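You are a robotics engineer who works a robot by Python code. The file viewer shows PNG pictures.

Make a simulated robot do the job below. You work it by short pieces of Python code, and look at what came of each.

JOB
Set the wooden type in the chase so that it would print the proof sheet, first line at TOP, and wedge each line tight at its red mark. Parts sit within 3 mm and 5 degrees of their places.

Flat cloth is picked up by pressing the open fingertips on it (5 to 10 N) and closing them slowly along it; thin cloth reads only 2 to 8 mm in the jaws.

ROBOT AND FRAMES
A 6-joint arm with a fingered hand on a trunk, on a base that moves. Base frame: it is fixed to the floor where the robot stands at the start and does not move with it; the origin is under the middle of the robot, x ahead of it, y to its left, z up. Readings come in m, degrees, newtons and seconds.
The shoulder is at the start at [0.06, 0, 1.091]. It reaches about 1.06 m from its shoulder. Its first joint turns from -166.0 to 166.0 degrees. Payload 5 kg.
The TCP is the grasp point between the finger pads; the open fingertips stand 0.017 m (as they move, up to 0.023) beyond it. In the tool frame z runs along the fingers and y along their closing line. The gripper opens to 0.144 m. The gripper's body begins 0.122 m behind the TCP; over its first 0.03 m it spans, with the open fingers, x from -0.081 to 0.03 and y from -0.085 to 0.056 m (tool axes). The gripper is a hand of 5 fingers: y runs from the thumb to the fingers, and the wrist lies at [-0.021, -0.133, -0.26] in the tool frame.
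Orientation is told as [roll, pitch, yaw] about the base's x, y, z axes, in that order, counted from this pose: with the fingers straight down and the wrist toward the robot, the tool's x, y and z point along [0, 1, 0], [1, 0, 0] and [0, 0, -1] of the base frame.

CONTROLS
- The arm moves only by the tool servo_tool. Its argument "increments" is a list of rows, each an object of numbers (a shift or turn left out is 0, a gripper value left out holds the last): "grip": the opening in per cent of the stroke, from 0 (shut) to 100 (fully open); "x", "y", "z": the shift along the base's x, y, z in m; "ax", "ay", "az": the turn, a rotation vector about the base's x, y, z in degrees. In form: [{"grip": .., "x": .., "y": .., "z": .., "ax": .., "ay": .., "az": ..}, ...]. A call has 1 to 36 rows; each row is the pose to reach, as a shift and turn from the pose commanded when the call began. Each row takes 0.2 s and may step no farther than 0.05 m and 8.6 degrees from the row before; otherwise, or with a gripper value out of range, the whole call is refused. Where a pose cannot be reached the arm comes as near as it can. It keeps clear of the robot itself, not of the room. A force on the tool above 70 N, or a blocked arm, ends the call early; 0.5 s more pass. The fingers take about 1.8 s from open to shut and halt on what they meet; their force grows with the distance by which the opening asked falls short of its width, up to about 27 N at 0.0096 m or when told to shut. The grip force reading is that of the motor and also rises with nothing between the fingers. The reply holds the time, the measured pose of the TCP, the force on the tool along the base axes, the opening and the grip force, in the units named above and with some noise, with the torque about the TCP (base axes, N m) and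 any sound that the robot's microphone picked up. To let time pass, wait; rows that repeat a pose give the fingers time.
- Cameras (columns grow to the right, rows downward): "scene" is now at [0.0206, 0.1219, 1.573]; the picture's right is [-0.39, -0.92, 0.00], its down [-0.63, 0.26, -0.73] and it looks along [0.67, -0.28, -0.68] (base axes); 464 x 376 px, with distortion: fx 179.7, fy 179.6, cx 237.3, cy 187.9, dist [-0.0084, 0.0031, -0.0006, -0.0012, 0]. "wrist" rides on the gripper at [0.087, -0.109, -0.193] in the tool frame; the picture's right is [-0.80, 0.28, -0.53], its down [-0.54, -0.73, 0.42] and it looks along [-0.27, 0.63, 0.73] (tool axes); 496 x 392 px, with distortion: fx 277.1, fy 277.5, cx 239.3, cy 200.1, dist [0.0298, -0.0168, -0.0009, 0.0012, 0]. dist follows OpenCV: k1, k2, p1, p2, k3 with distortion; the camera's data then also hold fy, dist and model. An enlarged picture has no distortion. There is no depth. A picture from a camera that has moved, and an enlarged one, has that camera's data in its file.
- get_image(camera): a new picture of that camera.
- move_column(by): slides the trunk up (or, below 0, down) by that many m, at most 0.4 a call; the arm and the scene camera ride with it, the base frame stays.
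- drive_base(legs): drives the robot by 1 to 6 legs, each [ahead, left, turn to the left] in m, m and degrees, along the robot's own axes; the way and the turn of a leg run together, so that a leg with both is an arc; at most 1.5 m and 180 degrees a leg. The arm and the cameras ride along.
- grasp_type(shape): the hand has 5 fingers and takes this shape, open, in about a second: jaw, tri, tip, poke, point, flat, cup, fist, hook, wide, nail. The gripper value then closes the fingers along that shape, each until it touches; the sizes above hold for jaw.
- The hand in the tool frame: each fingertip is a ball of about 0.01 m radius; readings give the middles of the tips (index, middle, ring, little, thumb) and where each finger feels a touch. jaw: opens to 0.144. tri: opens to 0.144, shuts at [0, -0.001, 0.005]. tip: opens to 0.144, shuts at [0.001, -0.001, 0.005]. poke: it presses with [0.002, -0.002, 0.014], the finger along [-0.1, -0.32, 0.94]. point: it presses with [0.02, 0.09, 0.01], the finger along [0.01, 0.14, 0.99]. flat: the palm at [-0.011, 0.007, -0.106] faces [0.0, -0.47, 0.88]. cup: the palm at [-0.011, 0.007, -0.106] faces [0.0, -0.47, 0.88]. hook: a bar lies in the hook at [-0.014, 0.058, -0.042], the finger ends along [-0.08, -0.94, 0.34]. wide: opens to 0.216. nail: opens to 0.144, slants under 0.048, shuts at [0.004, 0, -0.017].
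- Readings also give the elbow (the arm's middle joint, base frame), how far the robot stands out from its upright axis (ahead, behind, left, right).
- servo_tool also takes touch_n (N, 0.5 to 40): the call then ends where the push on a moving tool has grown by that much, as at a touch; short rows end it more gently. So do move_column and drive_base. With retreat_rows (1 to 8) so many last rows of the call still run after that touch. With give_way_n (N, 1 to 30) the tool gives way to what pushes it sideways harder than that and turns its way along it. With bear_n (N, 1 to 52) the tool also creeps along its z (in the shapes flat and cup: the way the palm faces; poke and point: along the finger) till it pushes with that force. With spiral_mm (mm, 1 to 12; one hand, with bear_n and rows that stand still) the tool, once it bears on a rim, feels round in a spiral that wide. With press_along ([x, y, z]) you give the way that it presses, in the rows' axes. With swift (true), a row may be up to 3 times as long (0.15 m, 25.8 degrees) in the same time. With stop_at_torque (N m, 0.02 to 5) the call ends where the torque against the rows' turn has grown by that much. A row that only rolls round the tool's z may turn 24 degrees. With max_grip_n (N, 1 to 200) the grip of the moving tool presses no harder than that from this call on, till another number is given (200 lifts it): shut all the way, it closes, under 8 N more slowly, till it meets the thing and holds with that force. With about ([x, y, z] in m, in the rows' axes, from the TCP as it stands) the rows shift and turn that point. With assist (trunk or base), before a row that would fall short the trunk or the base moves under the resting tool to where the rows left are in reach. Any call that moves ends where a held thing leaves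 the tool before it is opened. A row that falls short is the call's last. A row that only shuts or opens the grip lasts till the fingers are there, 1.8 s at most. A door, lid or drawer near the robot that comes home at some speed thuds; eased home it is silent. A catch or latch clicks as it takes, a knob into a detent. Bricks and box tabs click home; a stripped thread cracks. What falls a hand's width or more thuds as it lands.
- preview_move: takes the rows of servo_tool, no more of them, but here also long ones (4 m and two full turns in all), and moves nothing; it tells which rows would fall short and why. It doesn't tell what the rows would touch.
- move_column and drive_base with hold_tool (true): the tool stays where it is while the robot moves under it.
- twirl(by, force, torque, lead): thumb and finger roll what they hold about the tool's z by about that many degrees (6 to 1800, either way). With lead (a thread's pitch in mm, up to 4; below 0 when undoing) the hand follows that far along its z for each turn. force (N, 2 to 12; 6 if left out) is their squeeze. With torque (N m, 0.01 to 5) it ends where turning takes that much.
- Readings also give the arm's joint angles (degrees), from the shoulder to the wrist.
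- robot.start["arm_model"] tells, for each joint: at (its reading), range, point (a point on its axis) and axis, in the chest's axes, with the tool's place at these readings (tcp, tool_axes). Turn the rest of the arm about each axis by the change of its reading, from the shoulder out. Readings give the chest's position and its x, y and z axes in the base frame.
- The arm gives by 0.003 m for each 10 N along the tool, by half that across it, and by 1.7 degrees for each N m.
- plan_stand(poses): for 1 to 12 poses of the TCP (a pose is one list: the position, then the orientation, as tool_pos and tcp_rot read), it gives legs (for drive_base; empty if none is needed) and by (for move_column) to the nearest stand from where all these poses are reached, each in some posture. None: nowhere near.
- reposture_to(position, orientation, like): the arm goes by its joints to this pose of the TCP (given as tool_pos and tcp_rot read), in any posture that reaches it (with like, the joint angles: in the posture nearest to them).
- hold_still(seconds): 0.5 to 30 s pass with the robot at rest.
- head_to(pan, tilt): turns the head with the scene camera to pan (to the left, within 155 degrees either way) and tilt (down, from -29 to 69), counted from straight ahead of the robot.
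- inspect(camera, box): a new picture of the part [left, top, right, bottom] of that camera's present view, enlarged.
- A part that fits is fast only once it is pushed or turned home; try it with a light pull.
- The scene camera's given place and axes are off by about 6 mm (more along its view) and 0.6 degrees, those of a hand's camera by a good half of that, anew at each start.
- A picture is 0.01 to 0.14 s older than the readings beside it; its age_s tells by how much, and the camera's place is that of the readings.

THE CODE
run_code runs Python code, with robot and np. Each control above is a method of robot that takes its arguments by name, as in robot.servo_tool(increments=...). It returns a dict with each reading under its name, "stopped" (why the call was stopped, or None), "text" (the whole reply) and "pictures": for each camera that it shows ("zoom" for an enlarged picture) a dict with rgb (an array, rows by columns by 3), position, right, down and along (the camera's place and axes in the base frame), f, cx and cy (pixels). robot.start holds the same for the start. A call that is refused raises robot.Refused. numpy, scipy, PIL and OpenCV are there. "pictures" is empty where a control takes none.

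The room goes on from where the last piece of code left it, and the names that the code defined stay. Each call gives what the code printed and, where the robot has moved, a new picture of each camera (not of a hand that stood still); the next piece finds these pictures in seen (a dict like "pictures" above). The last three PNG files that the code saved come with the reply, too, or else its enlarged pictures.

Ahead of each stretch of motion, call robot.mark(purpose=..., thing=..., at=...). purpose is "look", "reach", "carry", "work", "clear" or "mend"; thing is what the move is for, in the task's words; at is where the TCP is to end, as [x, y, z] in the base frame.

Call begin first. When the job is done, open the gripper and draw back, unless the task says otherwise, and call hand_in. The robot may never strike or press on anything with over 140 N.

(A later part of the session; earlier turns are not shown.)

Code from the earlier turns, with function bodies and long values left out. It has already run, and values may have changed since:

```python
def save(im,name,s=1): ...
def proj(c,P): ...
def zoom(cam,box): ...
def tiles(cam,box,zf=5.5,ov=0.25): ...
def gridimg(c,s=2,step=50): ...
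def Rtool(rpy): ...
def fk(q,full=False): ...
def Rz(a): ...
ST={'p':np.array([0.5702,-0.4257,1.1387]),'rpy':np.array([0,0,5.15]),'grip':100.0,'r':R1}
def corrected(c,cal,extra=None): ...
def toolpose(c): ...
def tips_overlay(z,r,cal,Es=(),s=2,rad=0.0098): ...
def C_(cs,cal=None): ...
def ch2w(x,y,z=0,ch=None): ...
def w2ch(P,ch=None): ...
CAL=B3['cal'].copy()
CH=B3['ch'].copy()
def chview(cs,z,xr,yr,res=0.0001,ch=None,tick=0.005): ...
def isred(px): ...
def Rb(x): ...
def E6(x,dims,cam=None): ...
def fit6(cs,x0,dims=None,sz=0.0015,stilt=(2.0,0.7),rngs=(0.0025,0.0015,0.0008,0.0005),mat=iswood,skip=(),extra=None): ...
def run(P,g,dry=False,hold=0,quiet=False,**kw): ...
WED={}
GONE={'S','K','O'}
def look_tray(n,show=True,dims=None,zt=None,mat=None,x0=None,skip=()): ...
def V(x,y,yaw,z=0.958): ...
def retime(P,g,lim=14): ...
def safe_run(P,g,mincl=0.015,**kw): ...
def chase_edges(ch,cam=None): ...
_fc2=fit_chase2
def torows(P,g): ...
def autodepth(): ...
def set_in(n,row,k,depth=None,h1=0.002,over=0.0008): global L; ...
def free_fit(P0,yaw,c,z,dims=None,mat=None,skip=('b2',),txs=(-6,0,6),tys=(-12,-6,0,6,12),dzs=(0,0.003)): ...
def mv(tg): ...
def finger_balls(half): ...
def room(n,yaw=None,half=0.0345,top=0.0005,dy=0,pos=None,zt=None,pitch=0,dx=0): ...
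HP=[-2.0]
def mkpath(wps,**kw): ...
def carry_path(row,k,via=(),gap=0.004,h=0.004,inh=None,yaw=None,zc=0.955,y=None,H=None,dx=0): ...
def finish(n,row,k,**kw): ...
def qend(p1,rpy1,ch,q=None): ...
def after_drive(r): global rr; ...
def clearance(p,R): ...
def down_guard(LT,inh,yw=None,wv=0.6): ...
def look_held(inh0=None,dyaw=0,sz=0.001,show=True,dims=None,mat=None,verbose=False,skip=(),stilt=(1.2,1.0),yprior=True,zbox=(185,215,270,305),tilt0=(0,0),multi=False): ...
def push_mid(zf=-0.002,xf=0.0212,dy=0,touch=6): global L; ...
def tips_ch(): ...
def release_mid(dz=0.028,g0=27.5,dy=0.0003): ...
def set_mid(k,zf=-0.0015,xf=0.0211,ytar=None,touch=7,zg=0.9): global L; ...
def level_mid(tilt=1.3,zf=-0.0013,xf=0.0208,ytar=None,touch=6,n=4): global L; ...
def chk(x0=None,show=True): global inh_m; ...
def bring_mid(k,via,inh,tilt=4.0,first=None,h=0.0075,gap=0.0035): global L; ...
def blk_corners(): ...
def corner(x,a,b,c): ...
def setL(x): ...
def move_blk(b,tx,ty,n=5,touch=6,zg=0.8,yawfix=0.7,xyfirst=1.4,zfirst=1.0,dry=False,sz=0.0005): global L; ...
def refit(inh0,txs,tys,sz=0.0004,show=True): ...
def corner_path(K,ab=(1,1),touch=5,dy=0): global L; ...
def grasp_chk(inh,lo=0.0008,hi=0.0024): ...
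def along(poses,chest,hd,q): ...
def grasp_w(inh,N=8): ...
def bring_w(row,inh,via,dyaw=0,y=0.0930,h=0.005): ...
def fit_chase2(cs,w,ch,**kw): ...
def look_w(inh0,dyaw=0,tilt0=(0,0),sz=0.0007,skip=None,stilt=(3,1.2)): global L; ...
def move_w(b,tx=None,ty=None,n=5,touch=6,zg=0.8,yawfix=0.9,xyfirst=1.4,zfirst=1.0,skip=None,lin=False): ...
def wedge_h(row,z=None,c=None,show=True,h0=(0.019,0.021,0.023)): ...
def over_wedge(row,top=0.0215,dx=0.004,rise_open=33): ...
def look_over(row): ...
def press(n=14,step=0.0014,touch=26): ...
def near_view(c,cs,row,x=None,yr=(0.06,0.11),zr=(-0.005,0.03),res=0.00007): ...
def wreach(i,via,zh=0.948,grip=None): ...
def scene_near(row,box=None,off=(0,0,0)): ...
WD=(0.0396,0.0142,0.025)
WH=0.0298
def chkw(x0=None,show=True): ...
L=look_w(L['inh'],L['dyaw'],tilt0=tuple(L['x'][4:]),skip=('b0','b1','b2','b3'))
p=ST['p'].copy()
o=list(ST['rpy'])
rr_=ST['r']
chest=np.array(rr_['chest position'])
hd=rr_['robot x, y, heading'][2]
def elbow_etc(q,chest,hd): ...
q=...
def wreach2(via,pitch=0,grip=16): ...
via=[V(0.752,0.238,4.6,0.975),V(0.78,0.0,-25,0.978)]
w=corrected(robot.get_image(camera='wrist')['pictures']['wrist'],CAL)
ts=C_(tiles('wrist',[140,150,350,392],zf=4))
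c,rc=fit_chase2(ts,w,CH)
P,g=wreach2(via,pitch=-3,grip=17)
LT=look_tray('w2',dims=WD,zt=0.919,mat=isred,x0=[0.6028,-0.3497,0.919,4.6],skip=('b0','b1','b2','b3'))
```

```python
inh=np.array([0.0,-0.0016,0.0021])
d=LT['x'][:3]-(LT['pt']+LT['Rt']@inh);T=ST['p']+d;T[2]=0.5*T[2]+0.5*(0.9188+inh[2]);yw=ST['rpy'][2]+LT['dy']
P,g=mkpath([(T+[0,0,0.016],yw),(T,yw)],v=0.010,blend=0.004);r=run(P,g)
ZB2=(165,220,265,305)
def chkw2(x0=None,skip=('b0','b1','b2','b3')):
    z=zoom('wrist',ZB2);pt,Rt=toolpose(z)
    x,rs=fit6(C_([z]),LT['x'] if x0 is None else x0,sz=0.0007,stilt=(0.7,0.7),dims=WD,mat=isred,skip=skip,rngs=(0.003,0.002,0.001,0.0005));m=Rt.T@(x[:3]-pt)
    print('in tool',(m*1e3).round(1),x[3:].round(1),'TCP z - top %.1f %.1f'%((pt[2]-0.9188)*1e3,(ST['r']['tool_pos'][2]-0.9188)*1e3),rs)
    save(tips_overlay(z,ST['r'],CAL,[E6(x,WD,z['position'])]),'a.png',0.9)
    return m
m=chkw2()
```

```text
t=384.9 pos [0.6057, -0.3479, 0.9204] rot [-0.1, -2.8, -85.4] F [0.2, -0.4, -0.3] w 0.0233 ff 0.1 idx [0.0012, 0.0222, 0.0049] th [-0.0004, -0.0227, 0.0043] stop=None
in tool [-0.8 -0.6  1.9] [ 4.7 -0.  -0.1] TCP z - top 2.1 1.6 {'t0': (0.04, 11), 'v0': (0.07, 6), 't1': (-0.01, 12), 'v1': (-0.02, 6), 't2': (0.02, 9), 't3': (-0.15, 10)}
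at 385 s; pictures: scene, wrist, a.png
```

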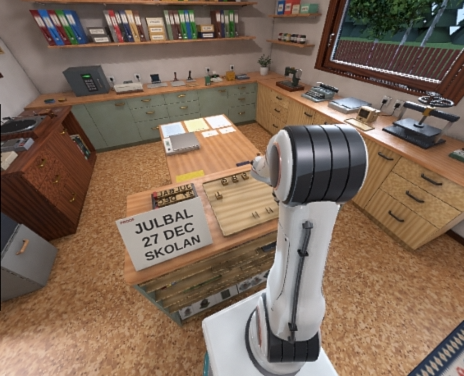

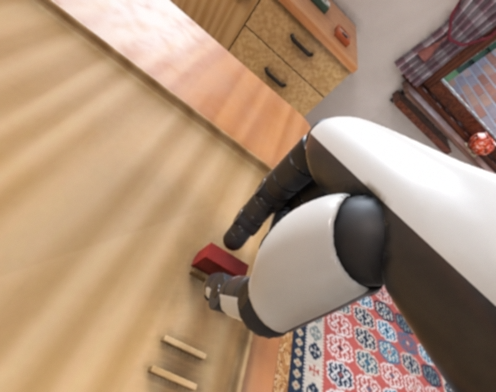

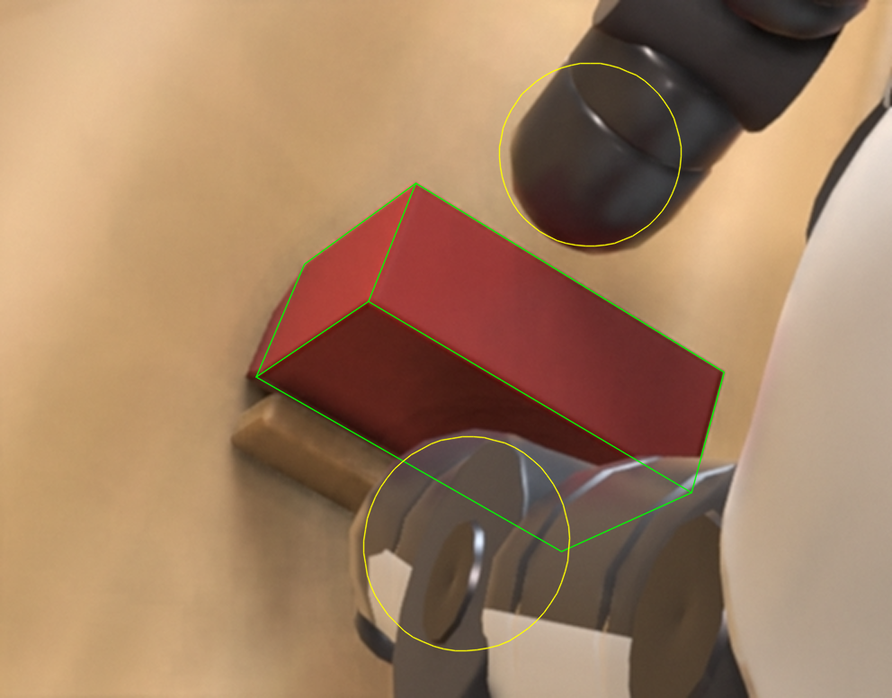

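```python
P,g=mkpath([(ST['p'],ST['rpy'])],grip=2);r=run(P,g,hold=1,max_grip_n=10);print(r.get('touch'));m=chkw2()
```

```text
t=386.4 pos [0.6058, -0.3479, 0.9208] rot [0.0, -2.8, -85.4] F [0.3, 0.1, -0.5] w 0.0108 ff 10.3 idx [0.0012, 0.0142, 0.0058] th [0.0001, -0.0158, 0.0041] stop=None
[[0.001, 0.0064, 0.0046], None, None, None, [0.001, -0.007, 0.0042]]
in tool [-0.9 -0.3  1.8] [ 5.6 -0.1  0.1] TCP z - top 2.4 2.0 {'t0': (-0.02, 11), 'v0': (0.02, 6), 't1': (0.0, 10), 'v1': (0.02, 6), 't2': (-0.11, 2), 't3': (-0.16, 4)}
at 386 s; pictures: scene, wrist, a.png
```

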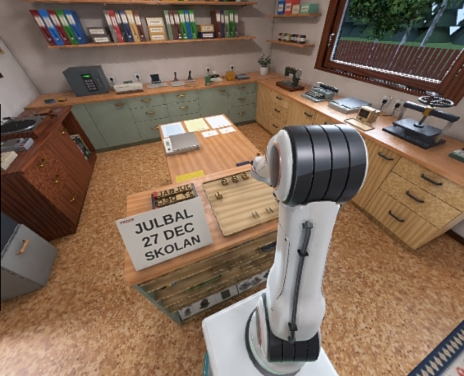

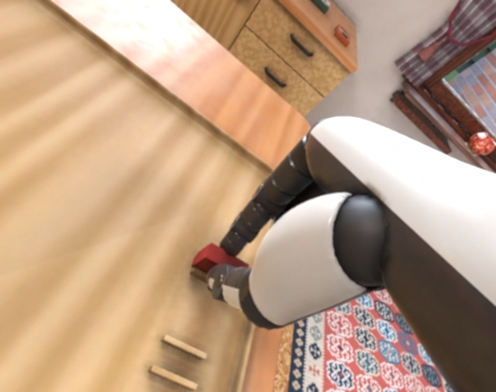

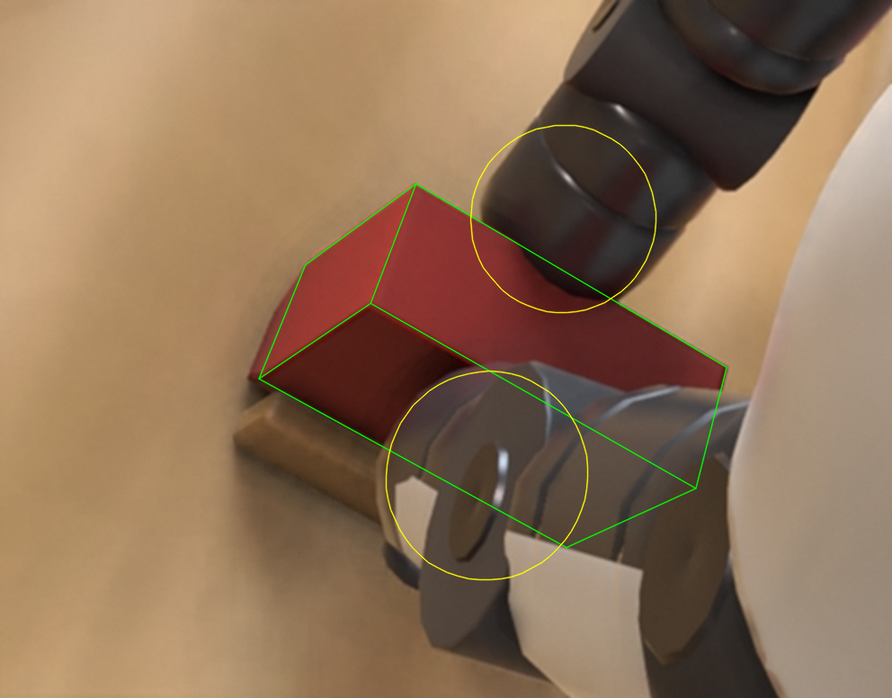

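```python
GONE.add('w2');inh=np.array([-0.0008,-0.0004,0.0019]);yawW=CH[3]-90-0.8
Tfin=ch2w(0.0003,0.0915,0.006+WH)-Rtool([0,HP[0],yawW])@inh;hd=ST['r']['robot x, y, heading'][2];dv=Rz(hd)@np.array([0,0.15,0])
robot.mark(purpose='carry',thing='wedge',at=(Tfin-[0,0,0.012]).round(4).tolist())
p=ST['p'];Tm=Tfin-dv;Tm[2]=0.968
P,g=mkpath([(np.array([p[0],p[1],0.972]),ST['rpy'].copy()),V(0.77,-0.10,yawW,0.972),(Tm,yawW)],blend=0.025)
r=safe_run(P,g)
assert r['grip_width']>0.009 and r['finger_force']>5 and not r['stopped']
r=robot.drive_base(legs=[[0,0.15,0]]);print(r['stopped']);after_drive(r);print(Tfin,ST['p'],ST['rpy'])
```

```text
rows 15 clear 0.071 ik 0.0000 maxstep 8 end [-22.  52.   0.  51. -75. 115.  78.]
t=390.6 pos [0.8196, 0.0994, 0.968] rot [-0.2, -2.8, -86.5] F [-0.3, 0.0, -0.1] w 0.0108 ff 9.7 idx [0.0012, 0.0142, 0.0058] th [0.0001, -0.0158, 0.0041] stop=None
None
t=392.3 pos [0.8059, 0.2505, 0.9686] rot [-0.2, -2.9, -86.5] F [0.7, -0.1, 0.1] w 0.0108 ff 10.1 idx [0.0012, 0.0142, 0.0058] th [0.0001, -0.0158, 0.0041] stop=None [0.0748, 0.0691, 5.0]
[0.8059 0.2492 0.9342] [0.8052 0.2503 0.9685] [  0.   -3.  -86.5]
at 392 s; pictures: scene, wrist
```

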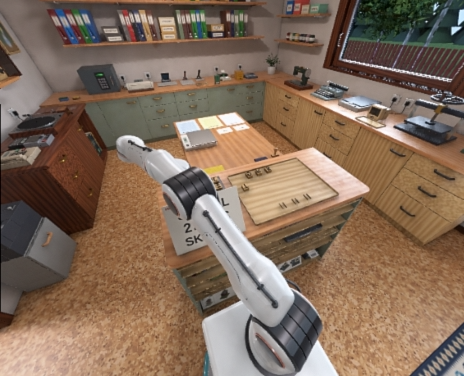

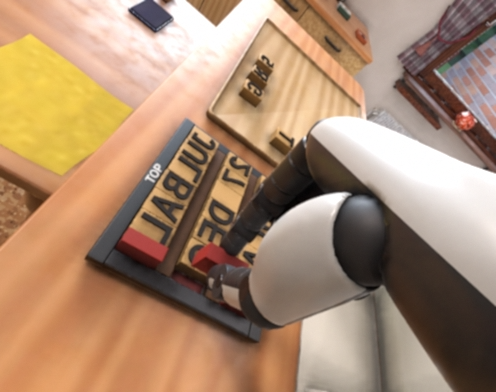

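```python
w=corrected(robot.get_image(camera='wrist')['pictures']['wrist'],CAL)
ts=C_(tiles('wrist',[80,110,290,350],zf=4))
im=chview(ts,0.0,(-0.115,0.115),(-0.12,0.125),res=0.00022,ch=CH,tick=0.01);save(im,'b.png')
print(w2ch(w['position'])*1e3);print({k:[(w2ch(q_)*1e3).round(1).tolist() for q_ in v[:2]] for k,v in chase_edges(CH).items()})
pt,Rt=toolpose(robot.get_image(camera='wrist')['pictures']['wrist'])
m=chkw2(x0=[*(pt+Rt@inh),4.4])
```

```text
[ 84.1698 206.8707 258.844 ]
{'r0a': [[20.5, -98.2, -0.2], [20.5, 98.2, -0.2]], 'r0b': [[38.3, -98.2, -0.2], [38.3, 98.2, -0.2]], 'r1a': [[-20.5, -98.2, -0.2], [-20.5, 98.2, -0.2]], 'r1b': [[-38.3, -98.2, -0.2], [-38.3, 98.2, -0.2]], 'oT': [[94.8, -113.7, 0.0], [94.8, 113.7, 0.0]], 'oL': [[-94.8, 113.7, 0.0], [94.8, 113.7, 0.0]], 'iB': [[-79.3, -98.2, 0.0], [-79.3, 98.2, 0.0]], 'iR': [[-79.3, -98.2, 0.0], [79.3, -98.2, 0.0]], 'm0R': [[40.6, 84.8, -9.2], [77.1, 84.8, -9.2]], 'm0L': [[40.6, 97.9, -9.2], [77.1, 97.9, -9.2]], 'm0T': [[77.1, 84.8, -9.2], [77.1, 97.9, -9.2]], 'm0B': [[40.6, 84.8, -9.2], [40.6, 97.9, -9.2]], 'm1R': [[-18.2, 84.8, -9.2], [18.2, 84.8, -9.2]], 'm1L': [[-18.2, 97.9, -9.2], [18.2, 97.9, -9.2]], 'm1T': [[18.2, 84.8, -9.2], [18.2, 97.9, -9.2]], 'm1B': [[-18.2, 84.8, -9.2], [-18.2, 97.9, -9.2]], 'm2R': [[-77.1, 84.8, -9.2], [-40.6, 84.8, -9.2]], 'm2L': [[-77.1, 97.9, -9.2], [-40.6, 97.9, -9.2]], 'm2T': [[-40.6, 84.8, -9.2], [-40.6, 97.9, -9.2]], 'm2B': [[-77.1, 84.8, -9.2], [-77.1, 97.9, -9.2]], 'r0L': [[20.5, 98.2, -0.2], [38.3, 98.2, -0.2]], 'r1L': [[-20.5, 98.2, -0.2], [-38.3, 98.2, -0.2]], 'iL': [[-79.3, 98.9, 0.0], [79.3, 98.9, 0.0]], 'oR': [[-94.8, -113.0, 0.0], [94.8, -113.0, 0.0]]}
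in tool [-0.5 -0.3  1.7] [ 4.6 -0.2 -0.2] TCP z - top 49.6 49.8 {'t0': (0.04, 12), 'v0': (-0.11, 6), 't1': (0.02, 9), 'v1': (0.09, 6), 't2': (-0.26, 2), 't3': (-0.29, 4)}
at 392 s; pictures: b.png, a.png
```

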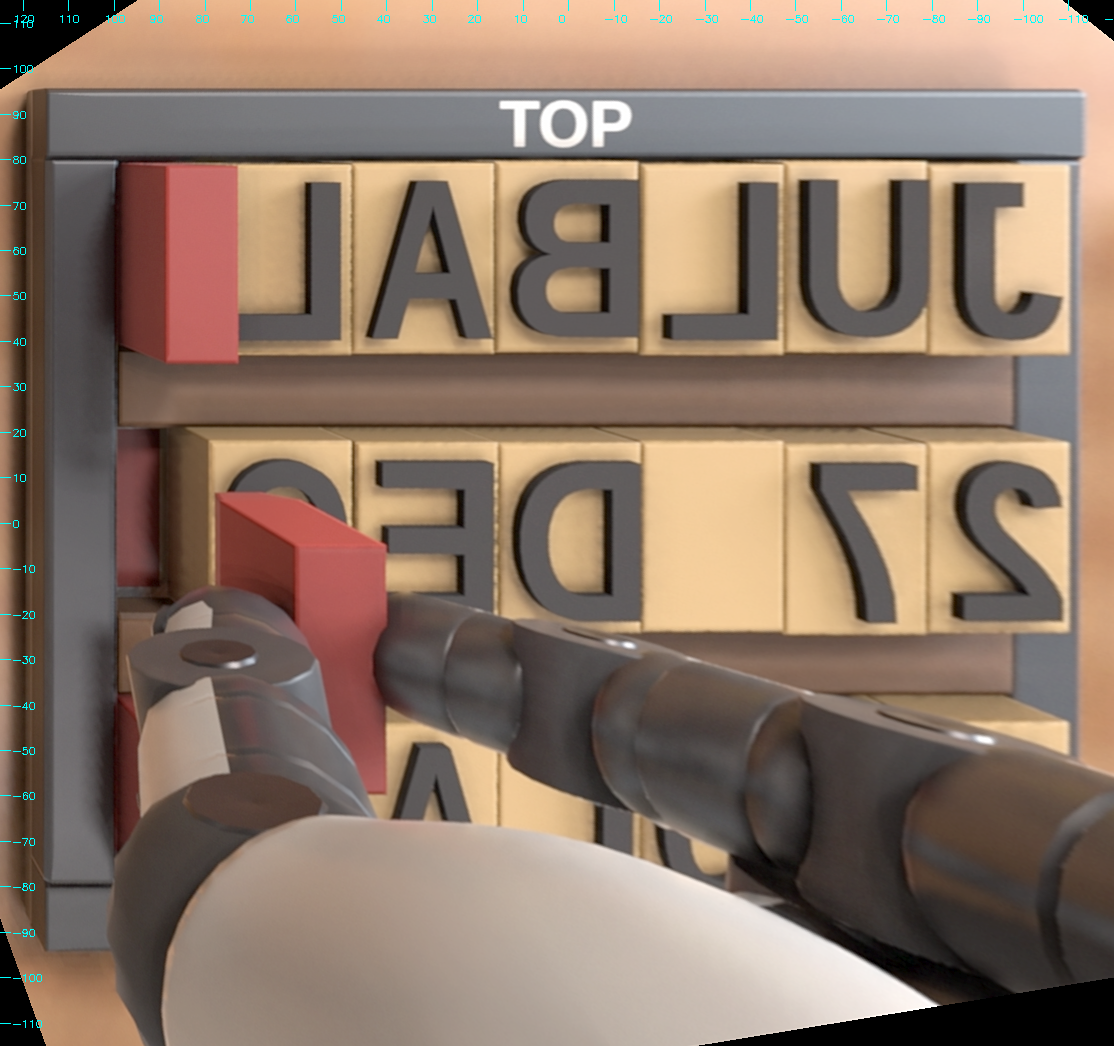

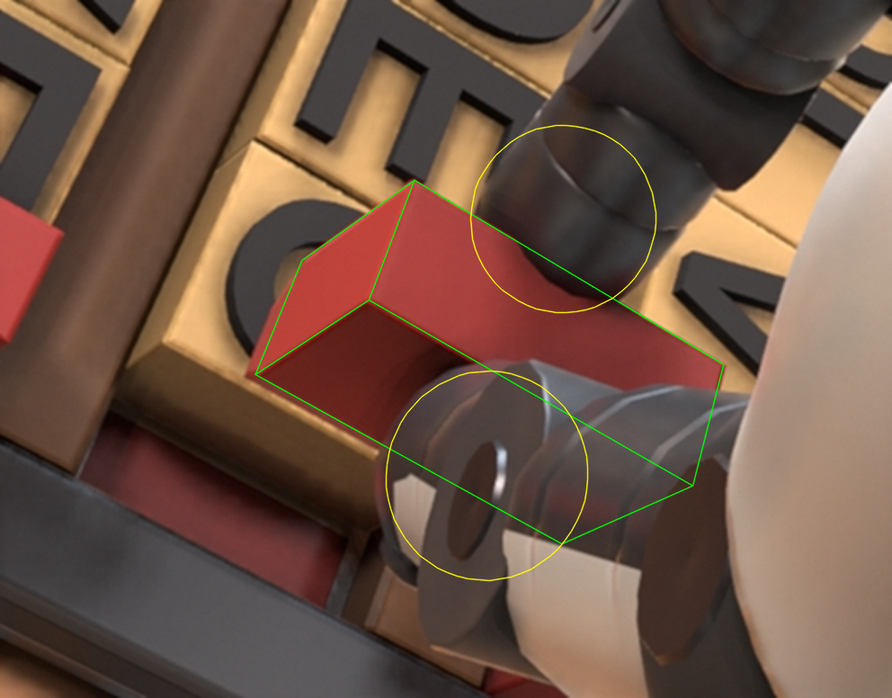

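```python
SK2=['m1B','m0B','m2B','r0L','r1L','oL','m0L','m1L','m2L','iR','m0T','m0R','m2T','m2R','m1T','m1R','r0b','r1b','iB','r1a']
def look_w2(inh0,tilt0=(0,0),skip=('b0','b1','b2','b3'),sz=0.0005):
    global L
    w=corrected(robot.get_image(camera='wrist')['pictures']['wrist'],CAL)
    ts=C_(tiles('wrist',[70,90,290,350],zf=3.5));c,rc=_fc2(ts,w,CH+np.r_[0.0009,0.0004,np.zeros(len(CH)-2)],skip=SK2,rngs=(0.002,0.0012,0.0008,0.0006),sz=0.0007)
    z=zoom('wrist',ZB2);pt,Rt=toolpose(z);ty=np.degrees(np.arctan2(Rt[1,1],Rt[0,1]))+90
    x,rs=fit6(C_([z]),[*(pt+Rt@np.array(inh0)),ty+0.8,*tilt0],sz=sz,stilt=(1.5,2.0),dims=WD,mat=isred,skip=skip)
    b=w2ch(x[:3]-Rb(x)@[0,0,WH],c);top=w2ch(x[:3],c)
    print('chase d',((c-CH)[:3]*1e3).round(1),'%.2f'%(c-CH)[3],rc);print('tool',(Rt.T@(x[:3]-pt)*1e3).round(1),'tilt',x[4:].round(1),'yaw %.2f'%(x[3]-c[3]),'top',(top*1e3).round(1),'foot',(b*1e3).round(1),rs)
    a=tips_overlay(z,ST['r'],CAL,[E6(x,WD,z['position']),chase_edges(c)]);save(np.hstack([a[:,60:800],(255*(gridimg(z)[:,60:800]/255.)**0.7)]),'a.png',0.85)
    L=dict(c=c,x=x,b=b,top=top,yaw=x[3]-c[3],pt=pt,Rt=Rt,z=z,ts=ts,inh=Rt.T@(x[:3]-pt),w=w);return L
L=look_w2([-0.0005,-0.0003,0.0018])
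```

```text
chase d [ 0.4  0.6 -0.3] -0.29 {'r0a': (0.49, 1), 'oT': (-0.01, 20), 'iL': (0.02, 9), 'oR': (-0.01, 4)}
tool [-0.6 -0.3  1.7] tilt [-0.7 -0.2] yaw 0.55 top [-1.6 91.9 70.5] foot [-1.5 91.5 40.7] {'t0': (0.0, 12), 'v0': (-0.12, 6), 't1': (0.02, 8), 'v1': (0.06, 6), 't2': (-0.21, 2), 't3': (-0.23, 4)}
at 392 s; pictures: a.png
```

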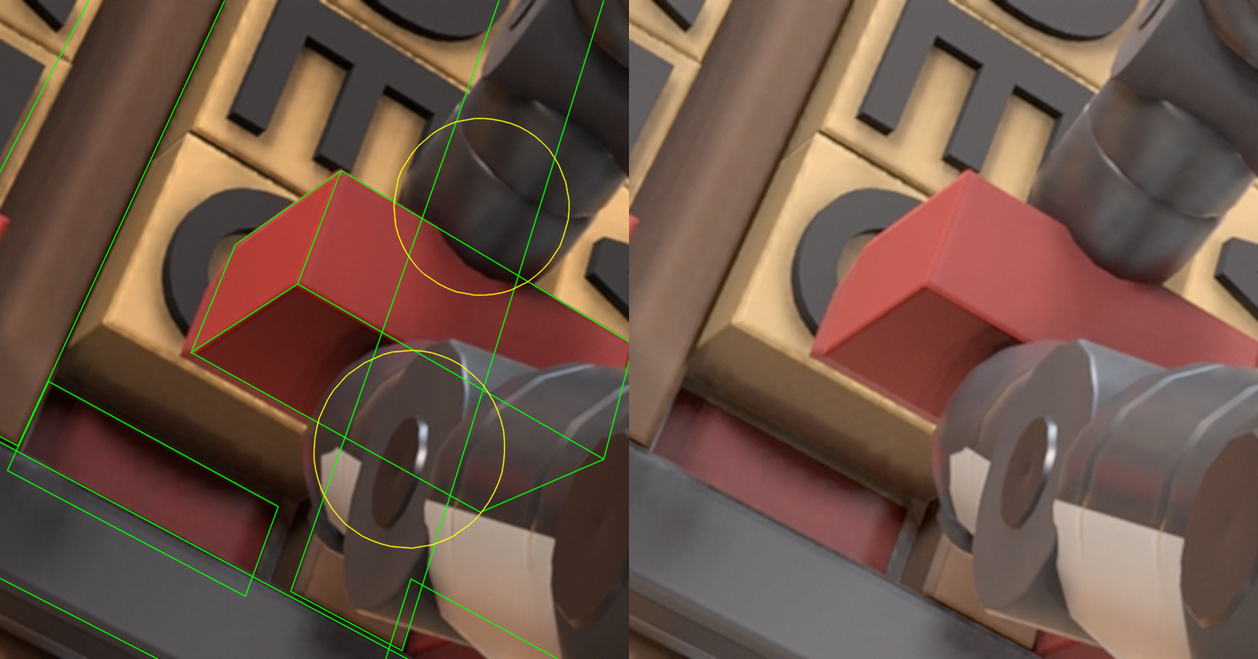

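```python
R=Rz(CH[3]);d=R@(np.array([-0.0002,0.0922,0.0035])-L['b']);p=ST['p'].copy();o=ST['rpy'].copy();o[2]-=0.4
P,g=mkpath([(p+d*[1,1,0.45],o),(p+d,o)],v=0.012,blend=0.008);r=run(P,g);print((np.array(r['tool_pos'])-ST['p'])*1e3)
L=look_w2(L['inh'])
```

```text
t=393.7 pos [0.8074, 0.2505, 0.93] rot [-0.4, -3.1, -87.0] F [-0.4, 0.8, 0.9] w 0.0108 ff 9.8 idx [0.0012, 0.0142, 0.0058] th [0.0001, -0.0158, 0.0041] stop=None
[ 0.8918 -0.5939 -1.3005]
chase d [ 0.9 -0.5 -0.4] 0.05 {'r0a': (0.26, 1), 'oT': (0.01, 20), 'iL': (0.01, 8), 'oR': (-0.6, 1)}
tool [-0.3 -0.1  1.8] tilt [0.4 0.4] yaw -0.24 top [ 0.9 93.5 33.2] foot [ 0.6 93.7  3.4] {'t0': (-0.11, 11), 'v0': (-0.09, 6), 't1': (-0.01, 8), 'v1': (-0.11, 6), 't2': (0.08, 2), 't3': (-0.34, 4)}
at 394 s; pictures: scene, wrist, a.png
```

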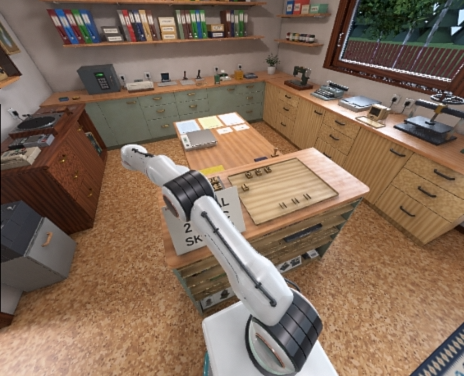

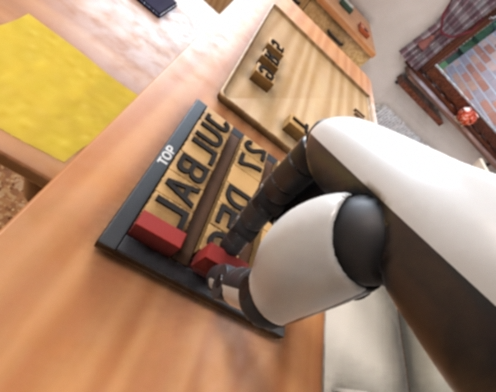

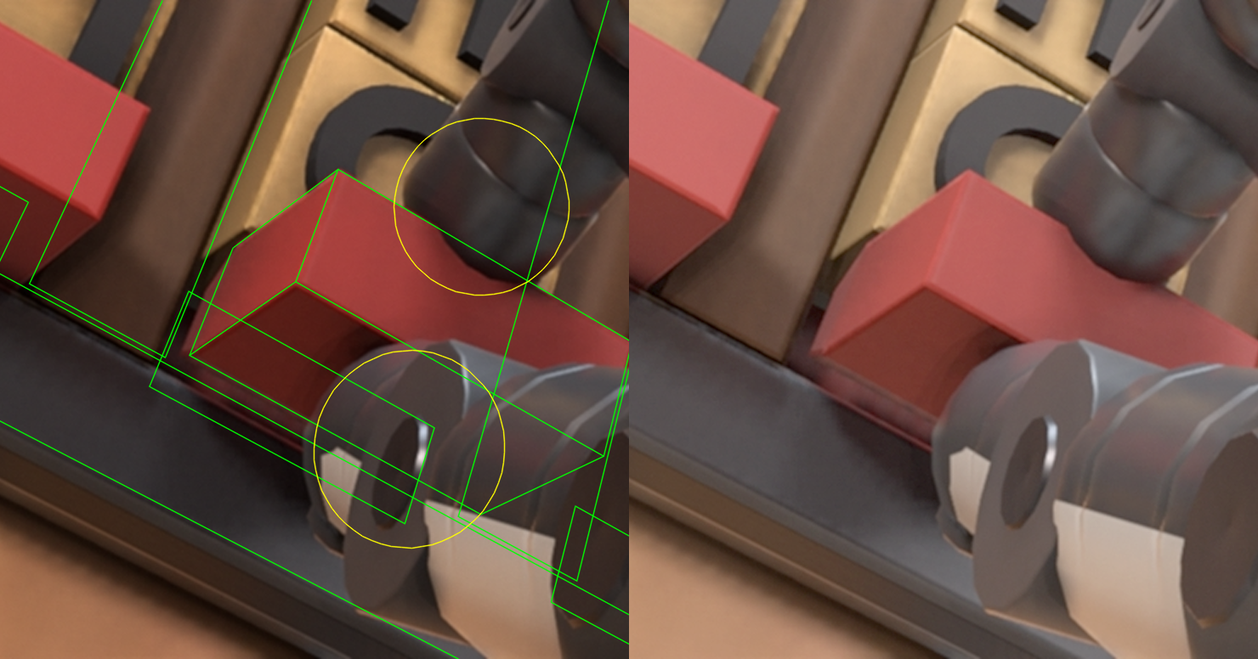

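```python
def gapview():
    zs_=C_([zoom('wrist',[160,225,235,295]),zoom('wrist',[140,190,235,265])]);c=L['c']
    im=chview(zs_,0.0,(-0.005,0.045),(0.06,0.118),res=0.00006,ch=c);im=(255*(im/255.)**0.7).astype(np.uint8)
    print('cam',(w2ch(zs_[0]['position'],c)*1e3).round(1));save(im,'a.png')
gapview()
```

```text
cam [ 86.9 207.2 221.7]
at 394 s; pictures: a.png
```

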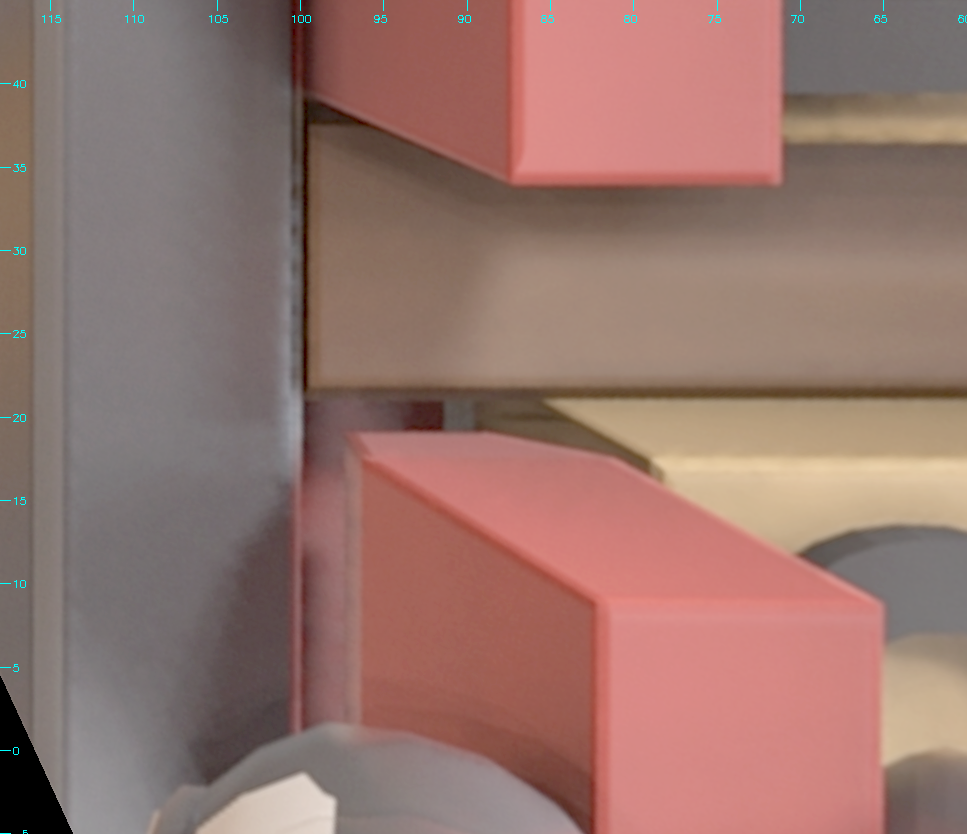

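```python
p=ST['p'].copy();o=list(ST['rpy'])
K=[(0.0003,-0.0011,-0.0006),(0.0004,-0.0018,-0.002),(0.0004,-0.002,-0.0036),(0.0004,-0.002,-0.0052),(0.0004,-0.002,-0.0068),(0.0004,-0.002,-0.0082)]
r=run(np.array([np.r_[p+R@np.array(k),o] for k in K]),np.full(len(K),ST['grip']),touch_n=3);print(r.get('touch'),(np.array(r['tool_pos'])-ST['p'])*1e3)
L=look_w2(L['inh']);gapview()
```

```text
t=395.6 pos [0.807, 0.2486, 0.9261] rot [-0.3, -3.1, -86.9] F [-0.6, -1.0, 0.8] w 0.0108 ff 10.5 idx [0.0012, 0.0142, 0.0058] th [0.0001, -0.0158, 0.0041] stop=stopped in row 6: the force on the tool changed by as much as was asked; the commanded pose now lies on the row's line, as far along as the tool got
[[0.0019, 0.008, 0.0068], None, None, None, [0.0008, -0.0067, 0.0039]] [-0.0606 -0.5305 -0.0005]
chase d [ 0.3 -0.3 -0.1] -0.06 {'oT': (0.0, 20), 'iL': (0.01, 8), 'oR': (-0.78, 3)}
tool [-0.4 -0.3  1.7] tilt [-0.2  0.4] yaw -0.45 top [ 0.1 92.2 27. ] foot [-0.1 92.1 -2.8] {'t0': (-0.13, 11), 'v0': (-0.09, 6), 't1': (-0.03, 8), 'v1': (-0.04, 6), 't2': (-0.08, 2), 't3': (-0.39, 4)}
cam [ 86.3 206.  215.4]
at 396 s; pictures: scene, wrist, a.png
```

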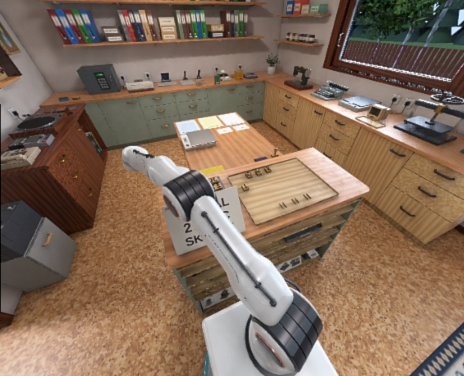

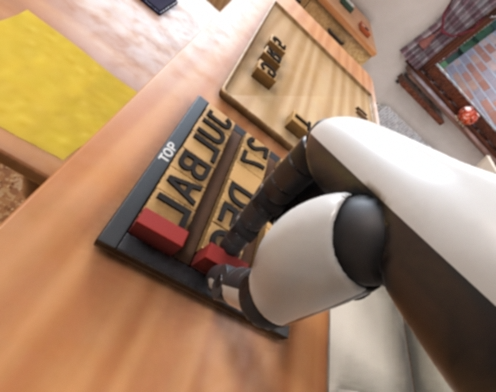

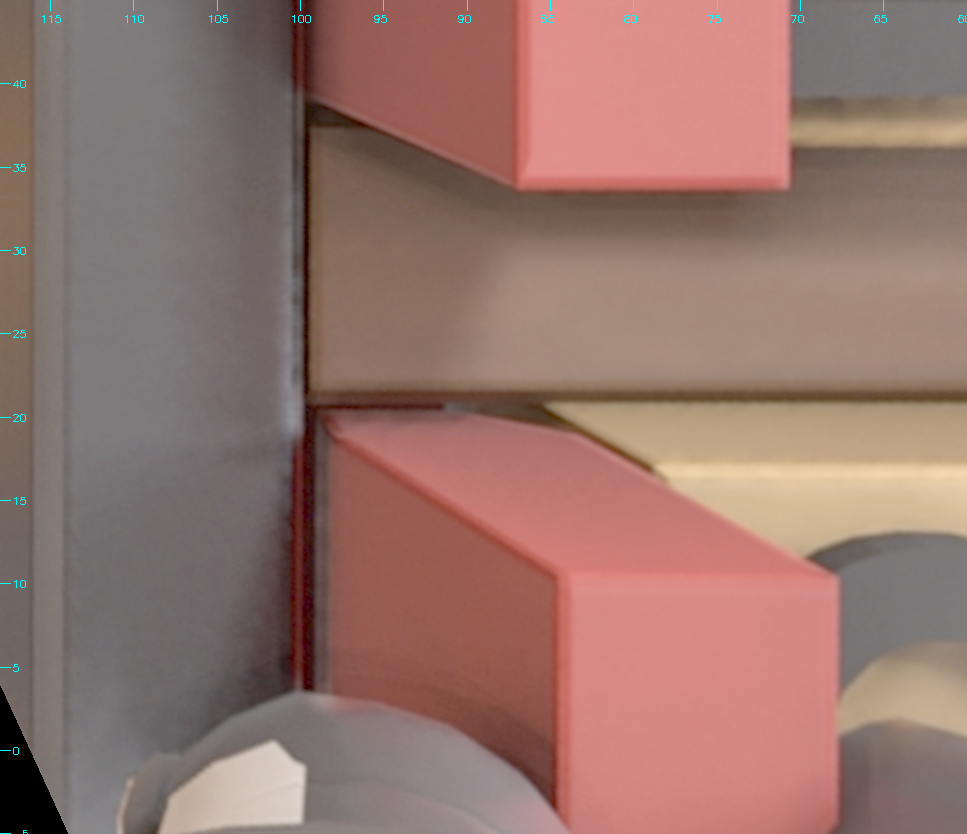

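```python
p=ST['p'].copy();o=list(ST['rpy']);d=R@np.array([-0.002,-0.0089,0.0175])
robot.mark(purpose='work',thing='wedge',at=(p+d-[0,0,0.008]).round(4).tolist())
P=np.array([np.r_[p+[0,0,0.001],o],np.r_[p+[0,0,0.003],o],np.r_[p+[0,0,0.010],o],np.r_[p+d*[0.1,0.1,0.95],o],np.r_[p+d*[0.7,0.7,1.05],o],np.r_[p+d,o],np.r_[p+d,o]])
r=run(P,np.array([13,13,13,13,6,0,0.]));print(r.get('touch'))
def gv(xr=(-0.045,0.045),yr=(0.06,0.118),h=0.0223,res=0.00009):
    w=corrected(robot.get_image(camera='wrist')['pictures']['wrist'],CAL)
    ts=C_(tiles('wrist',[70,90,290,350],zf=3.5));c,rc=_fc2(ts,w,CH+np.r_[0.0009,0.0004,np.zeros(len(CH)-2)],skip=SK2,rngs=(0.002,0.0012,0.0008,0.0006),sz=0.0007)
    zs_=C_(tiles('wrist',[135,195,275,325],zf=6));im=chview(zs_,h,xr,yr,res=res,ch=c);print('cam',(w2ch(w['position'],c)*1e3).round(1),'TCP',(w2ch(toolpose(robot.get_image(camera='wrist')['pictures']['wrist'])[0],c)*1e3).round(1))
    return (255*(im/255.)**0.75).astype(np.uint8)
g1=gv();save(g1,'a.png')
```

```text
t=397.4 pos [0.8074, 0.2403, 0.9423] rot [-0.3, -2.9, -86.8] F [0.1, 0.5, -0.7] w 0.0000 ff 2.8 idx [0.002, 0.0079, 0.0055] th [0.0, -0.0111, 0.004] stop=None
None
cam [ 85.8 194.6 232.4] TCP [ 0.2 80.8 45.6]
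at 397 s; pictures: scene, wrist, a.png
```

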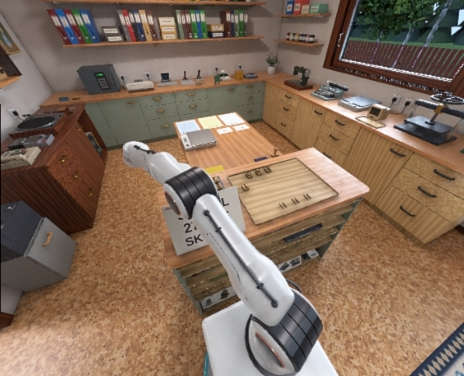

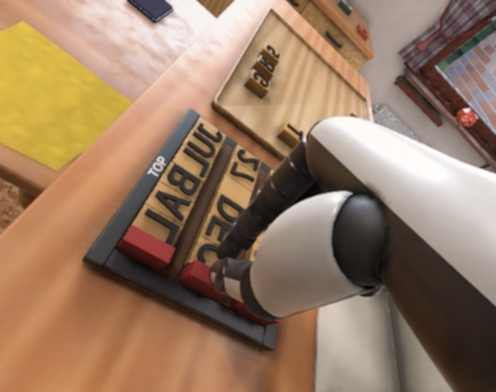

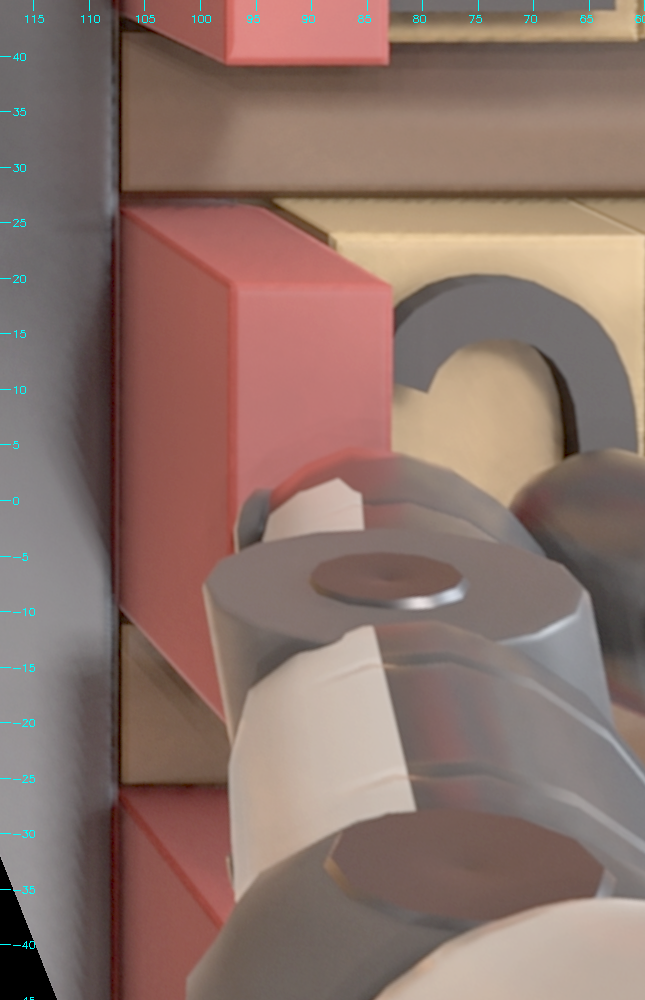

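```python
p=ST['p'].copy();o=list(ST['rpy'])
hs=[0.002,0.004,0.0055,0.007,0.0087,0.0105,0.0123,0.014,0.0157,0.0172,0.0185]
r=run(np.array([np.r_[p-[0,0,h_],o] for h_ in hs]),np.zeros(len(hs)),touch_n=19);print(r.get('touch'),r['text'][:200])
g2=gv();save(np.hstack([g1,g2]),'a.png')
```

```text
t=400.3 pos [0.8066, 0.2421, 0.9344] rot [0.2, -2.4, -86.7] F [1.4, 0.6, 2.1] w 0.0000 ff 10.6 idx [0.0016, 0.0065, 0.0067] th [0.0007, -0.0089, 0.0046] stop=stopped in row 11: the force on the tool changed by as much as was asked; the commanded pose now lies on the row's line, as far along as the tool got
None time: 400.3
tool_pos: [0.8066, 0.2421, 0.9344]
tcp_rot: [0.2, -2.4, -86.7]
contact_force: [1.4, 0.6, 2.1]
wrist_torque: [0.05, -0.05, 0.0]
grip_width: 0.0
finger_force: 10.6
shape: tip
fingertips: [[0
cam [ 84.1 196.8 226.3] TCP [ 0.5 84.1 37.9]
at 400 s; pictures: scene, wrist, a.png
```

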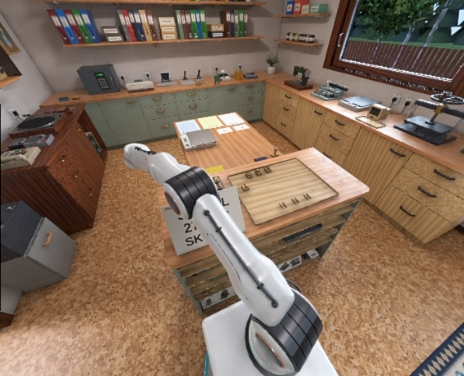

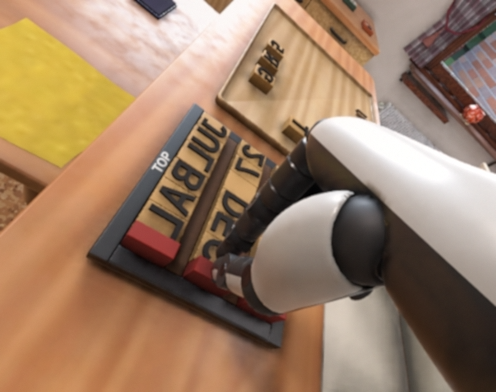

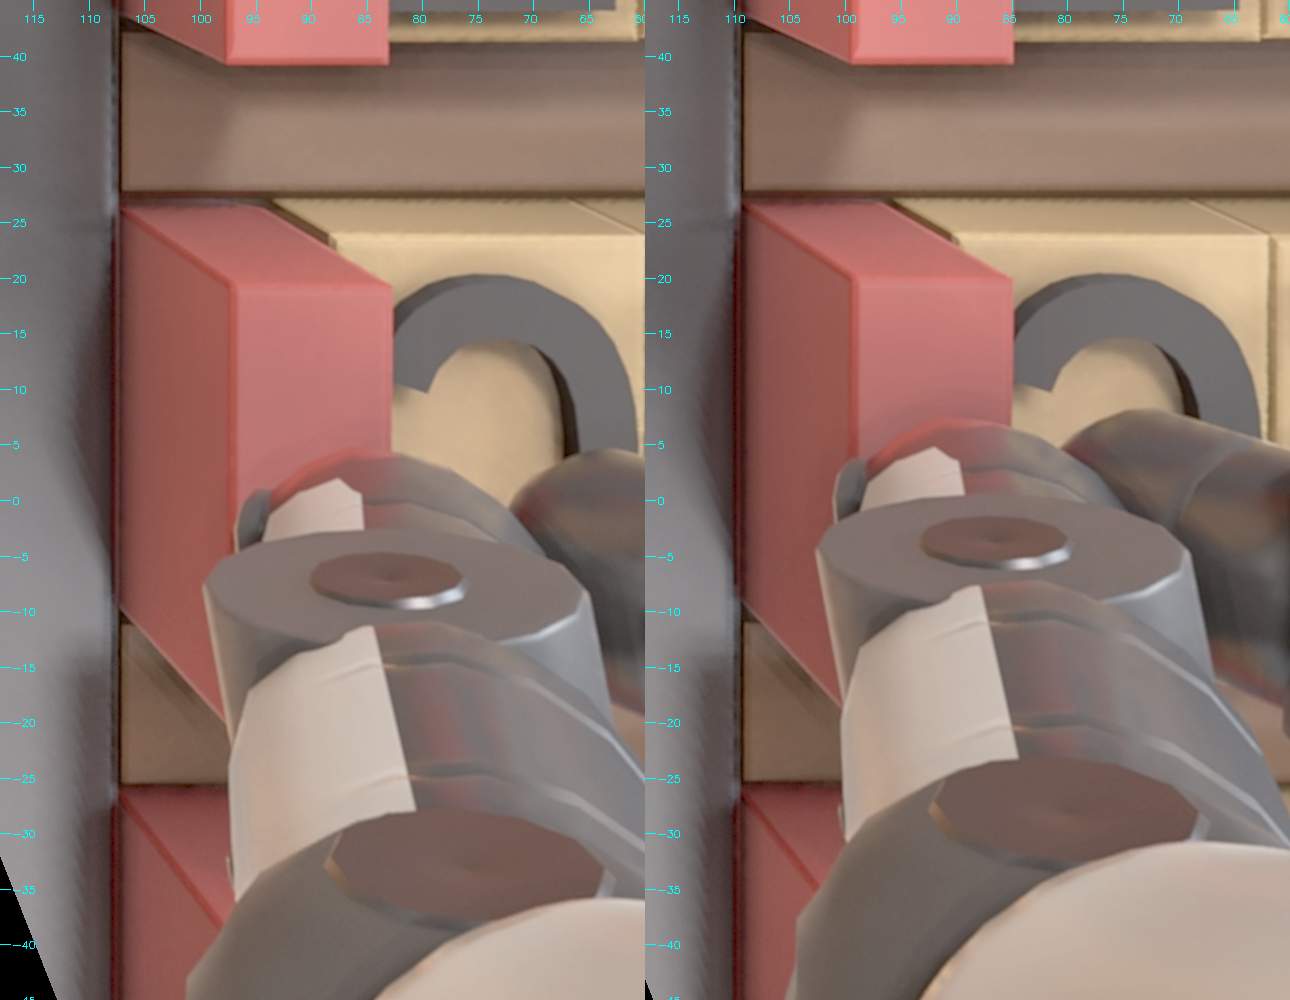

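```python
p=ST['p'].copy();o=list(ST['rpy']);print(p,ST['r']['tool_pos'])
K=[(0,0,-0.0015),(0,-0.0012,-0.0025),(0,-0.0025,-0.0025),(0,-0.0032,-0.0025),(0,-0.0032,-0.0025),(0,-0.0032,-0.0025)]
r=run(np.array([np.r_[p+R@np.array(k),o] for k in K]),np.zeros(len(K)));print(r.get('touch'),r.get('mean force'))
g3=gv();save(np.hstack([g2,g3]),'a.png')
```

```text
[0.8057 0.2401 0.9296] [0.8066, 0.2421, 0.9344]
t=401.5 pos [0.8085, 0.2393, 0.9352] rot [0.2, -2.5, -86.7] F [0.4, 3.2, 7.0] w 0.0000 ff 10.0 idx [0.0016, 0.0065, 0.0067] th [0.0007, -0.0089, 0.0046] stop=None
None [-0.2, 2.6, 6.82]
cam [ 83.9 194.5 226.9] TCP [ 0.1 81.4 38.8]
at 402 s; pictures: scene, wrist, a.png
```

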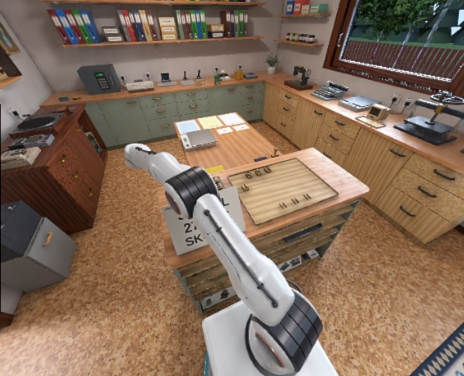

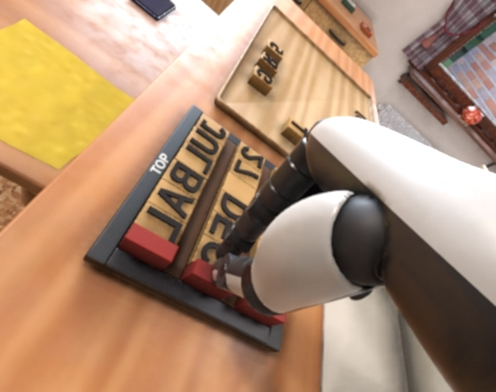

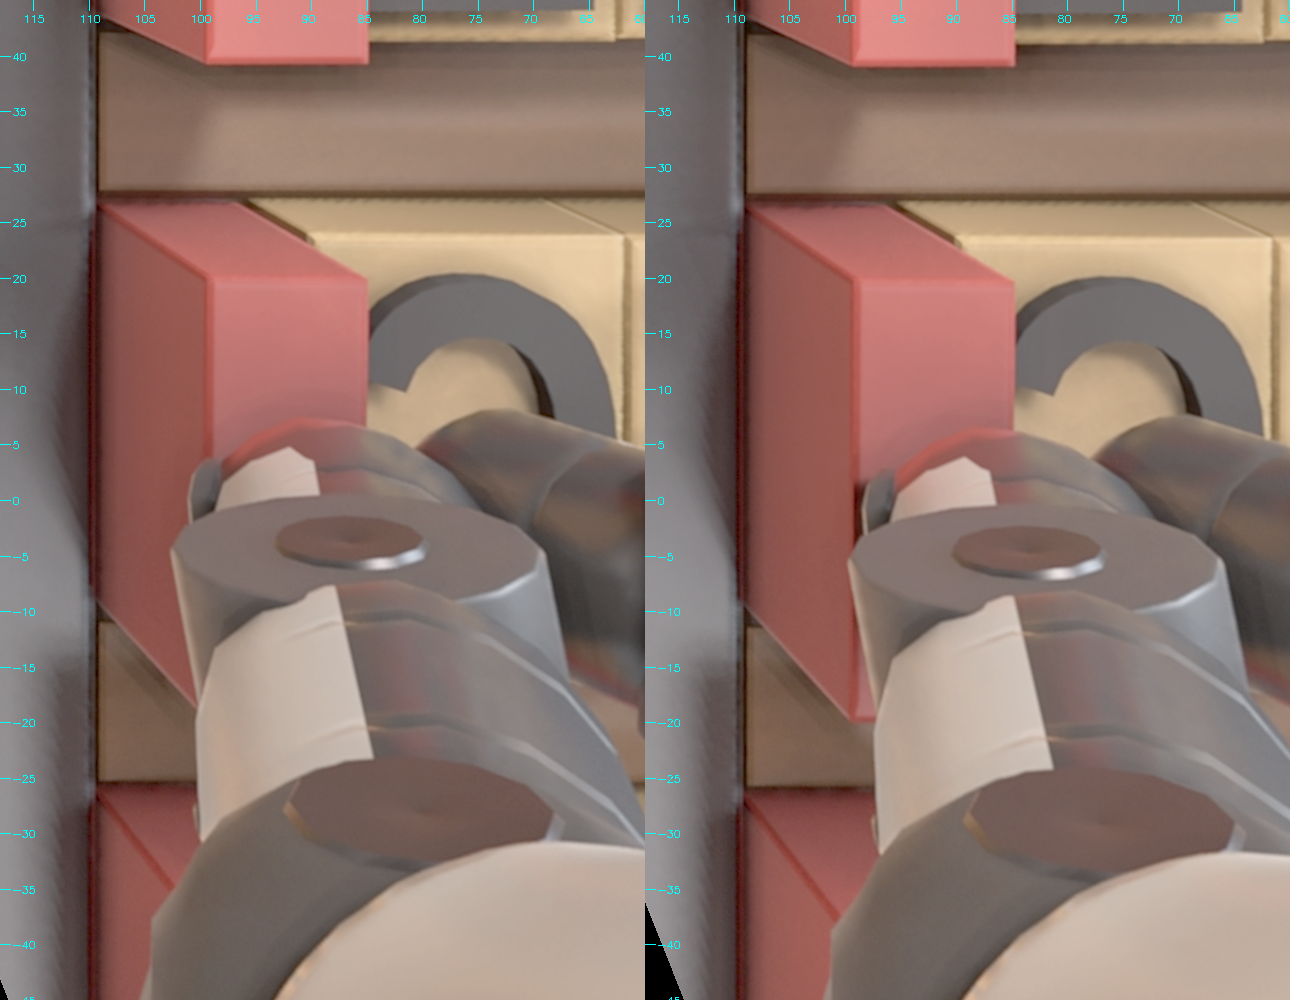

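```python
p=ST['p'].copy();o=ST['rpy'].copy();T=np.array([0.745,0.13,1.07])
P,g=mkpath([(np.array([p[0],p[1]+0.002,0.99]),o),(T,[0,0,-86])],grip=70,blend=0.03,gspan=(0.35,0.95))
if run(P,g,dry=True):
    robot.mark(purpose='clear',thing='wedge',at=T.tolist());r=safe_run(P,g)
    w=corrected(robot.get_image(camera='wrist')['pictures']['wrist'],CAL)
    C=proj(w,np.array([ch2w(a,b) for a in(-0.105,0.105) for b in (-0.125,0.125)]));box=[max(0,C[:,0].min()-5),max(0,C[:,1].min()-5),min(496,C[:,0].max()+5),min(392,C[:,1].max()+5)];print(box)
    ts=C_(tiles('wrist',box,zf=5));c,rc=_fc2(ts,w,CH,skip=SK2,rngs=(0.003,0.0015,0.0008,0.0006),sz=0.001);print((c-CH)[:4],rc,w2ch(w['position'],c))
    im=chview(ts,0.0101,(-0.105,0.105),(-0.125,0.125),res=0.0002,ch=c,tick=0.01);save(im,'a.png');save(np.ascontiguousarray(im[:,::-1]),'b.png',0.6)
```

```text
rows 7 clear 0.068 ikerr 0.0000 maxstep [2. 7. 0. 8. 2. 4. 4.] end [-13.  27.   0.  76. -69. 106.  76.] min j6 106.0
every row is in reach
rows 7 clear 0.068 ik 0.0000 maxstep 8 end [-13.  27.   0.  76. -69. 106.  76.]
t=403.4 pos [0.7486, 0.13, 1.0729] rot [-0.3, 0.3, -85.9] F [0.1, -0.4, -0.1] w 0.0459 ff 0.1 idx [0.0002, 0.0357, 0.0061] th [-0.0002, -0.0373, 0.0053] stop=None
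[0, np.float64(163.2663455961387), np.float64(214.2196998998896), 392]
[ 0.0024 -0.0003 -0.0008 -0.0344] {'oT': (-0.01, 11), 'iL': (0.02, 5), 'oR': (-0.01, 18)} [0.0143 0.0802 0.3714]
at 404 s; pictures: scene, wrist, a.png, b.png
```

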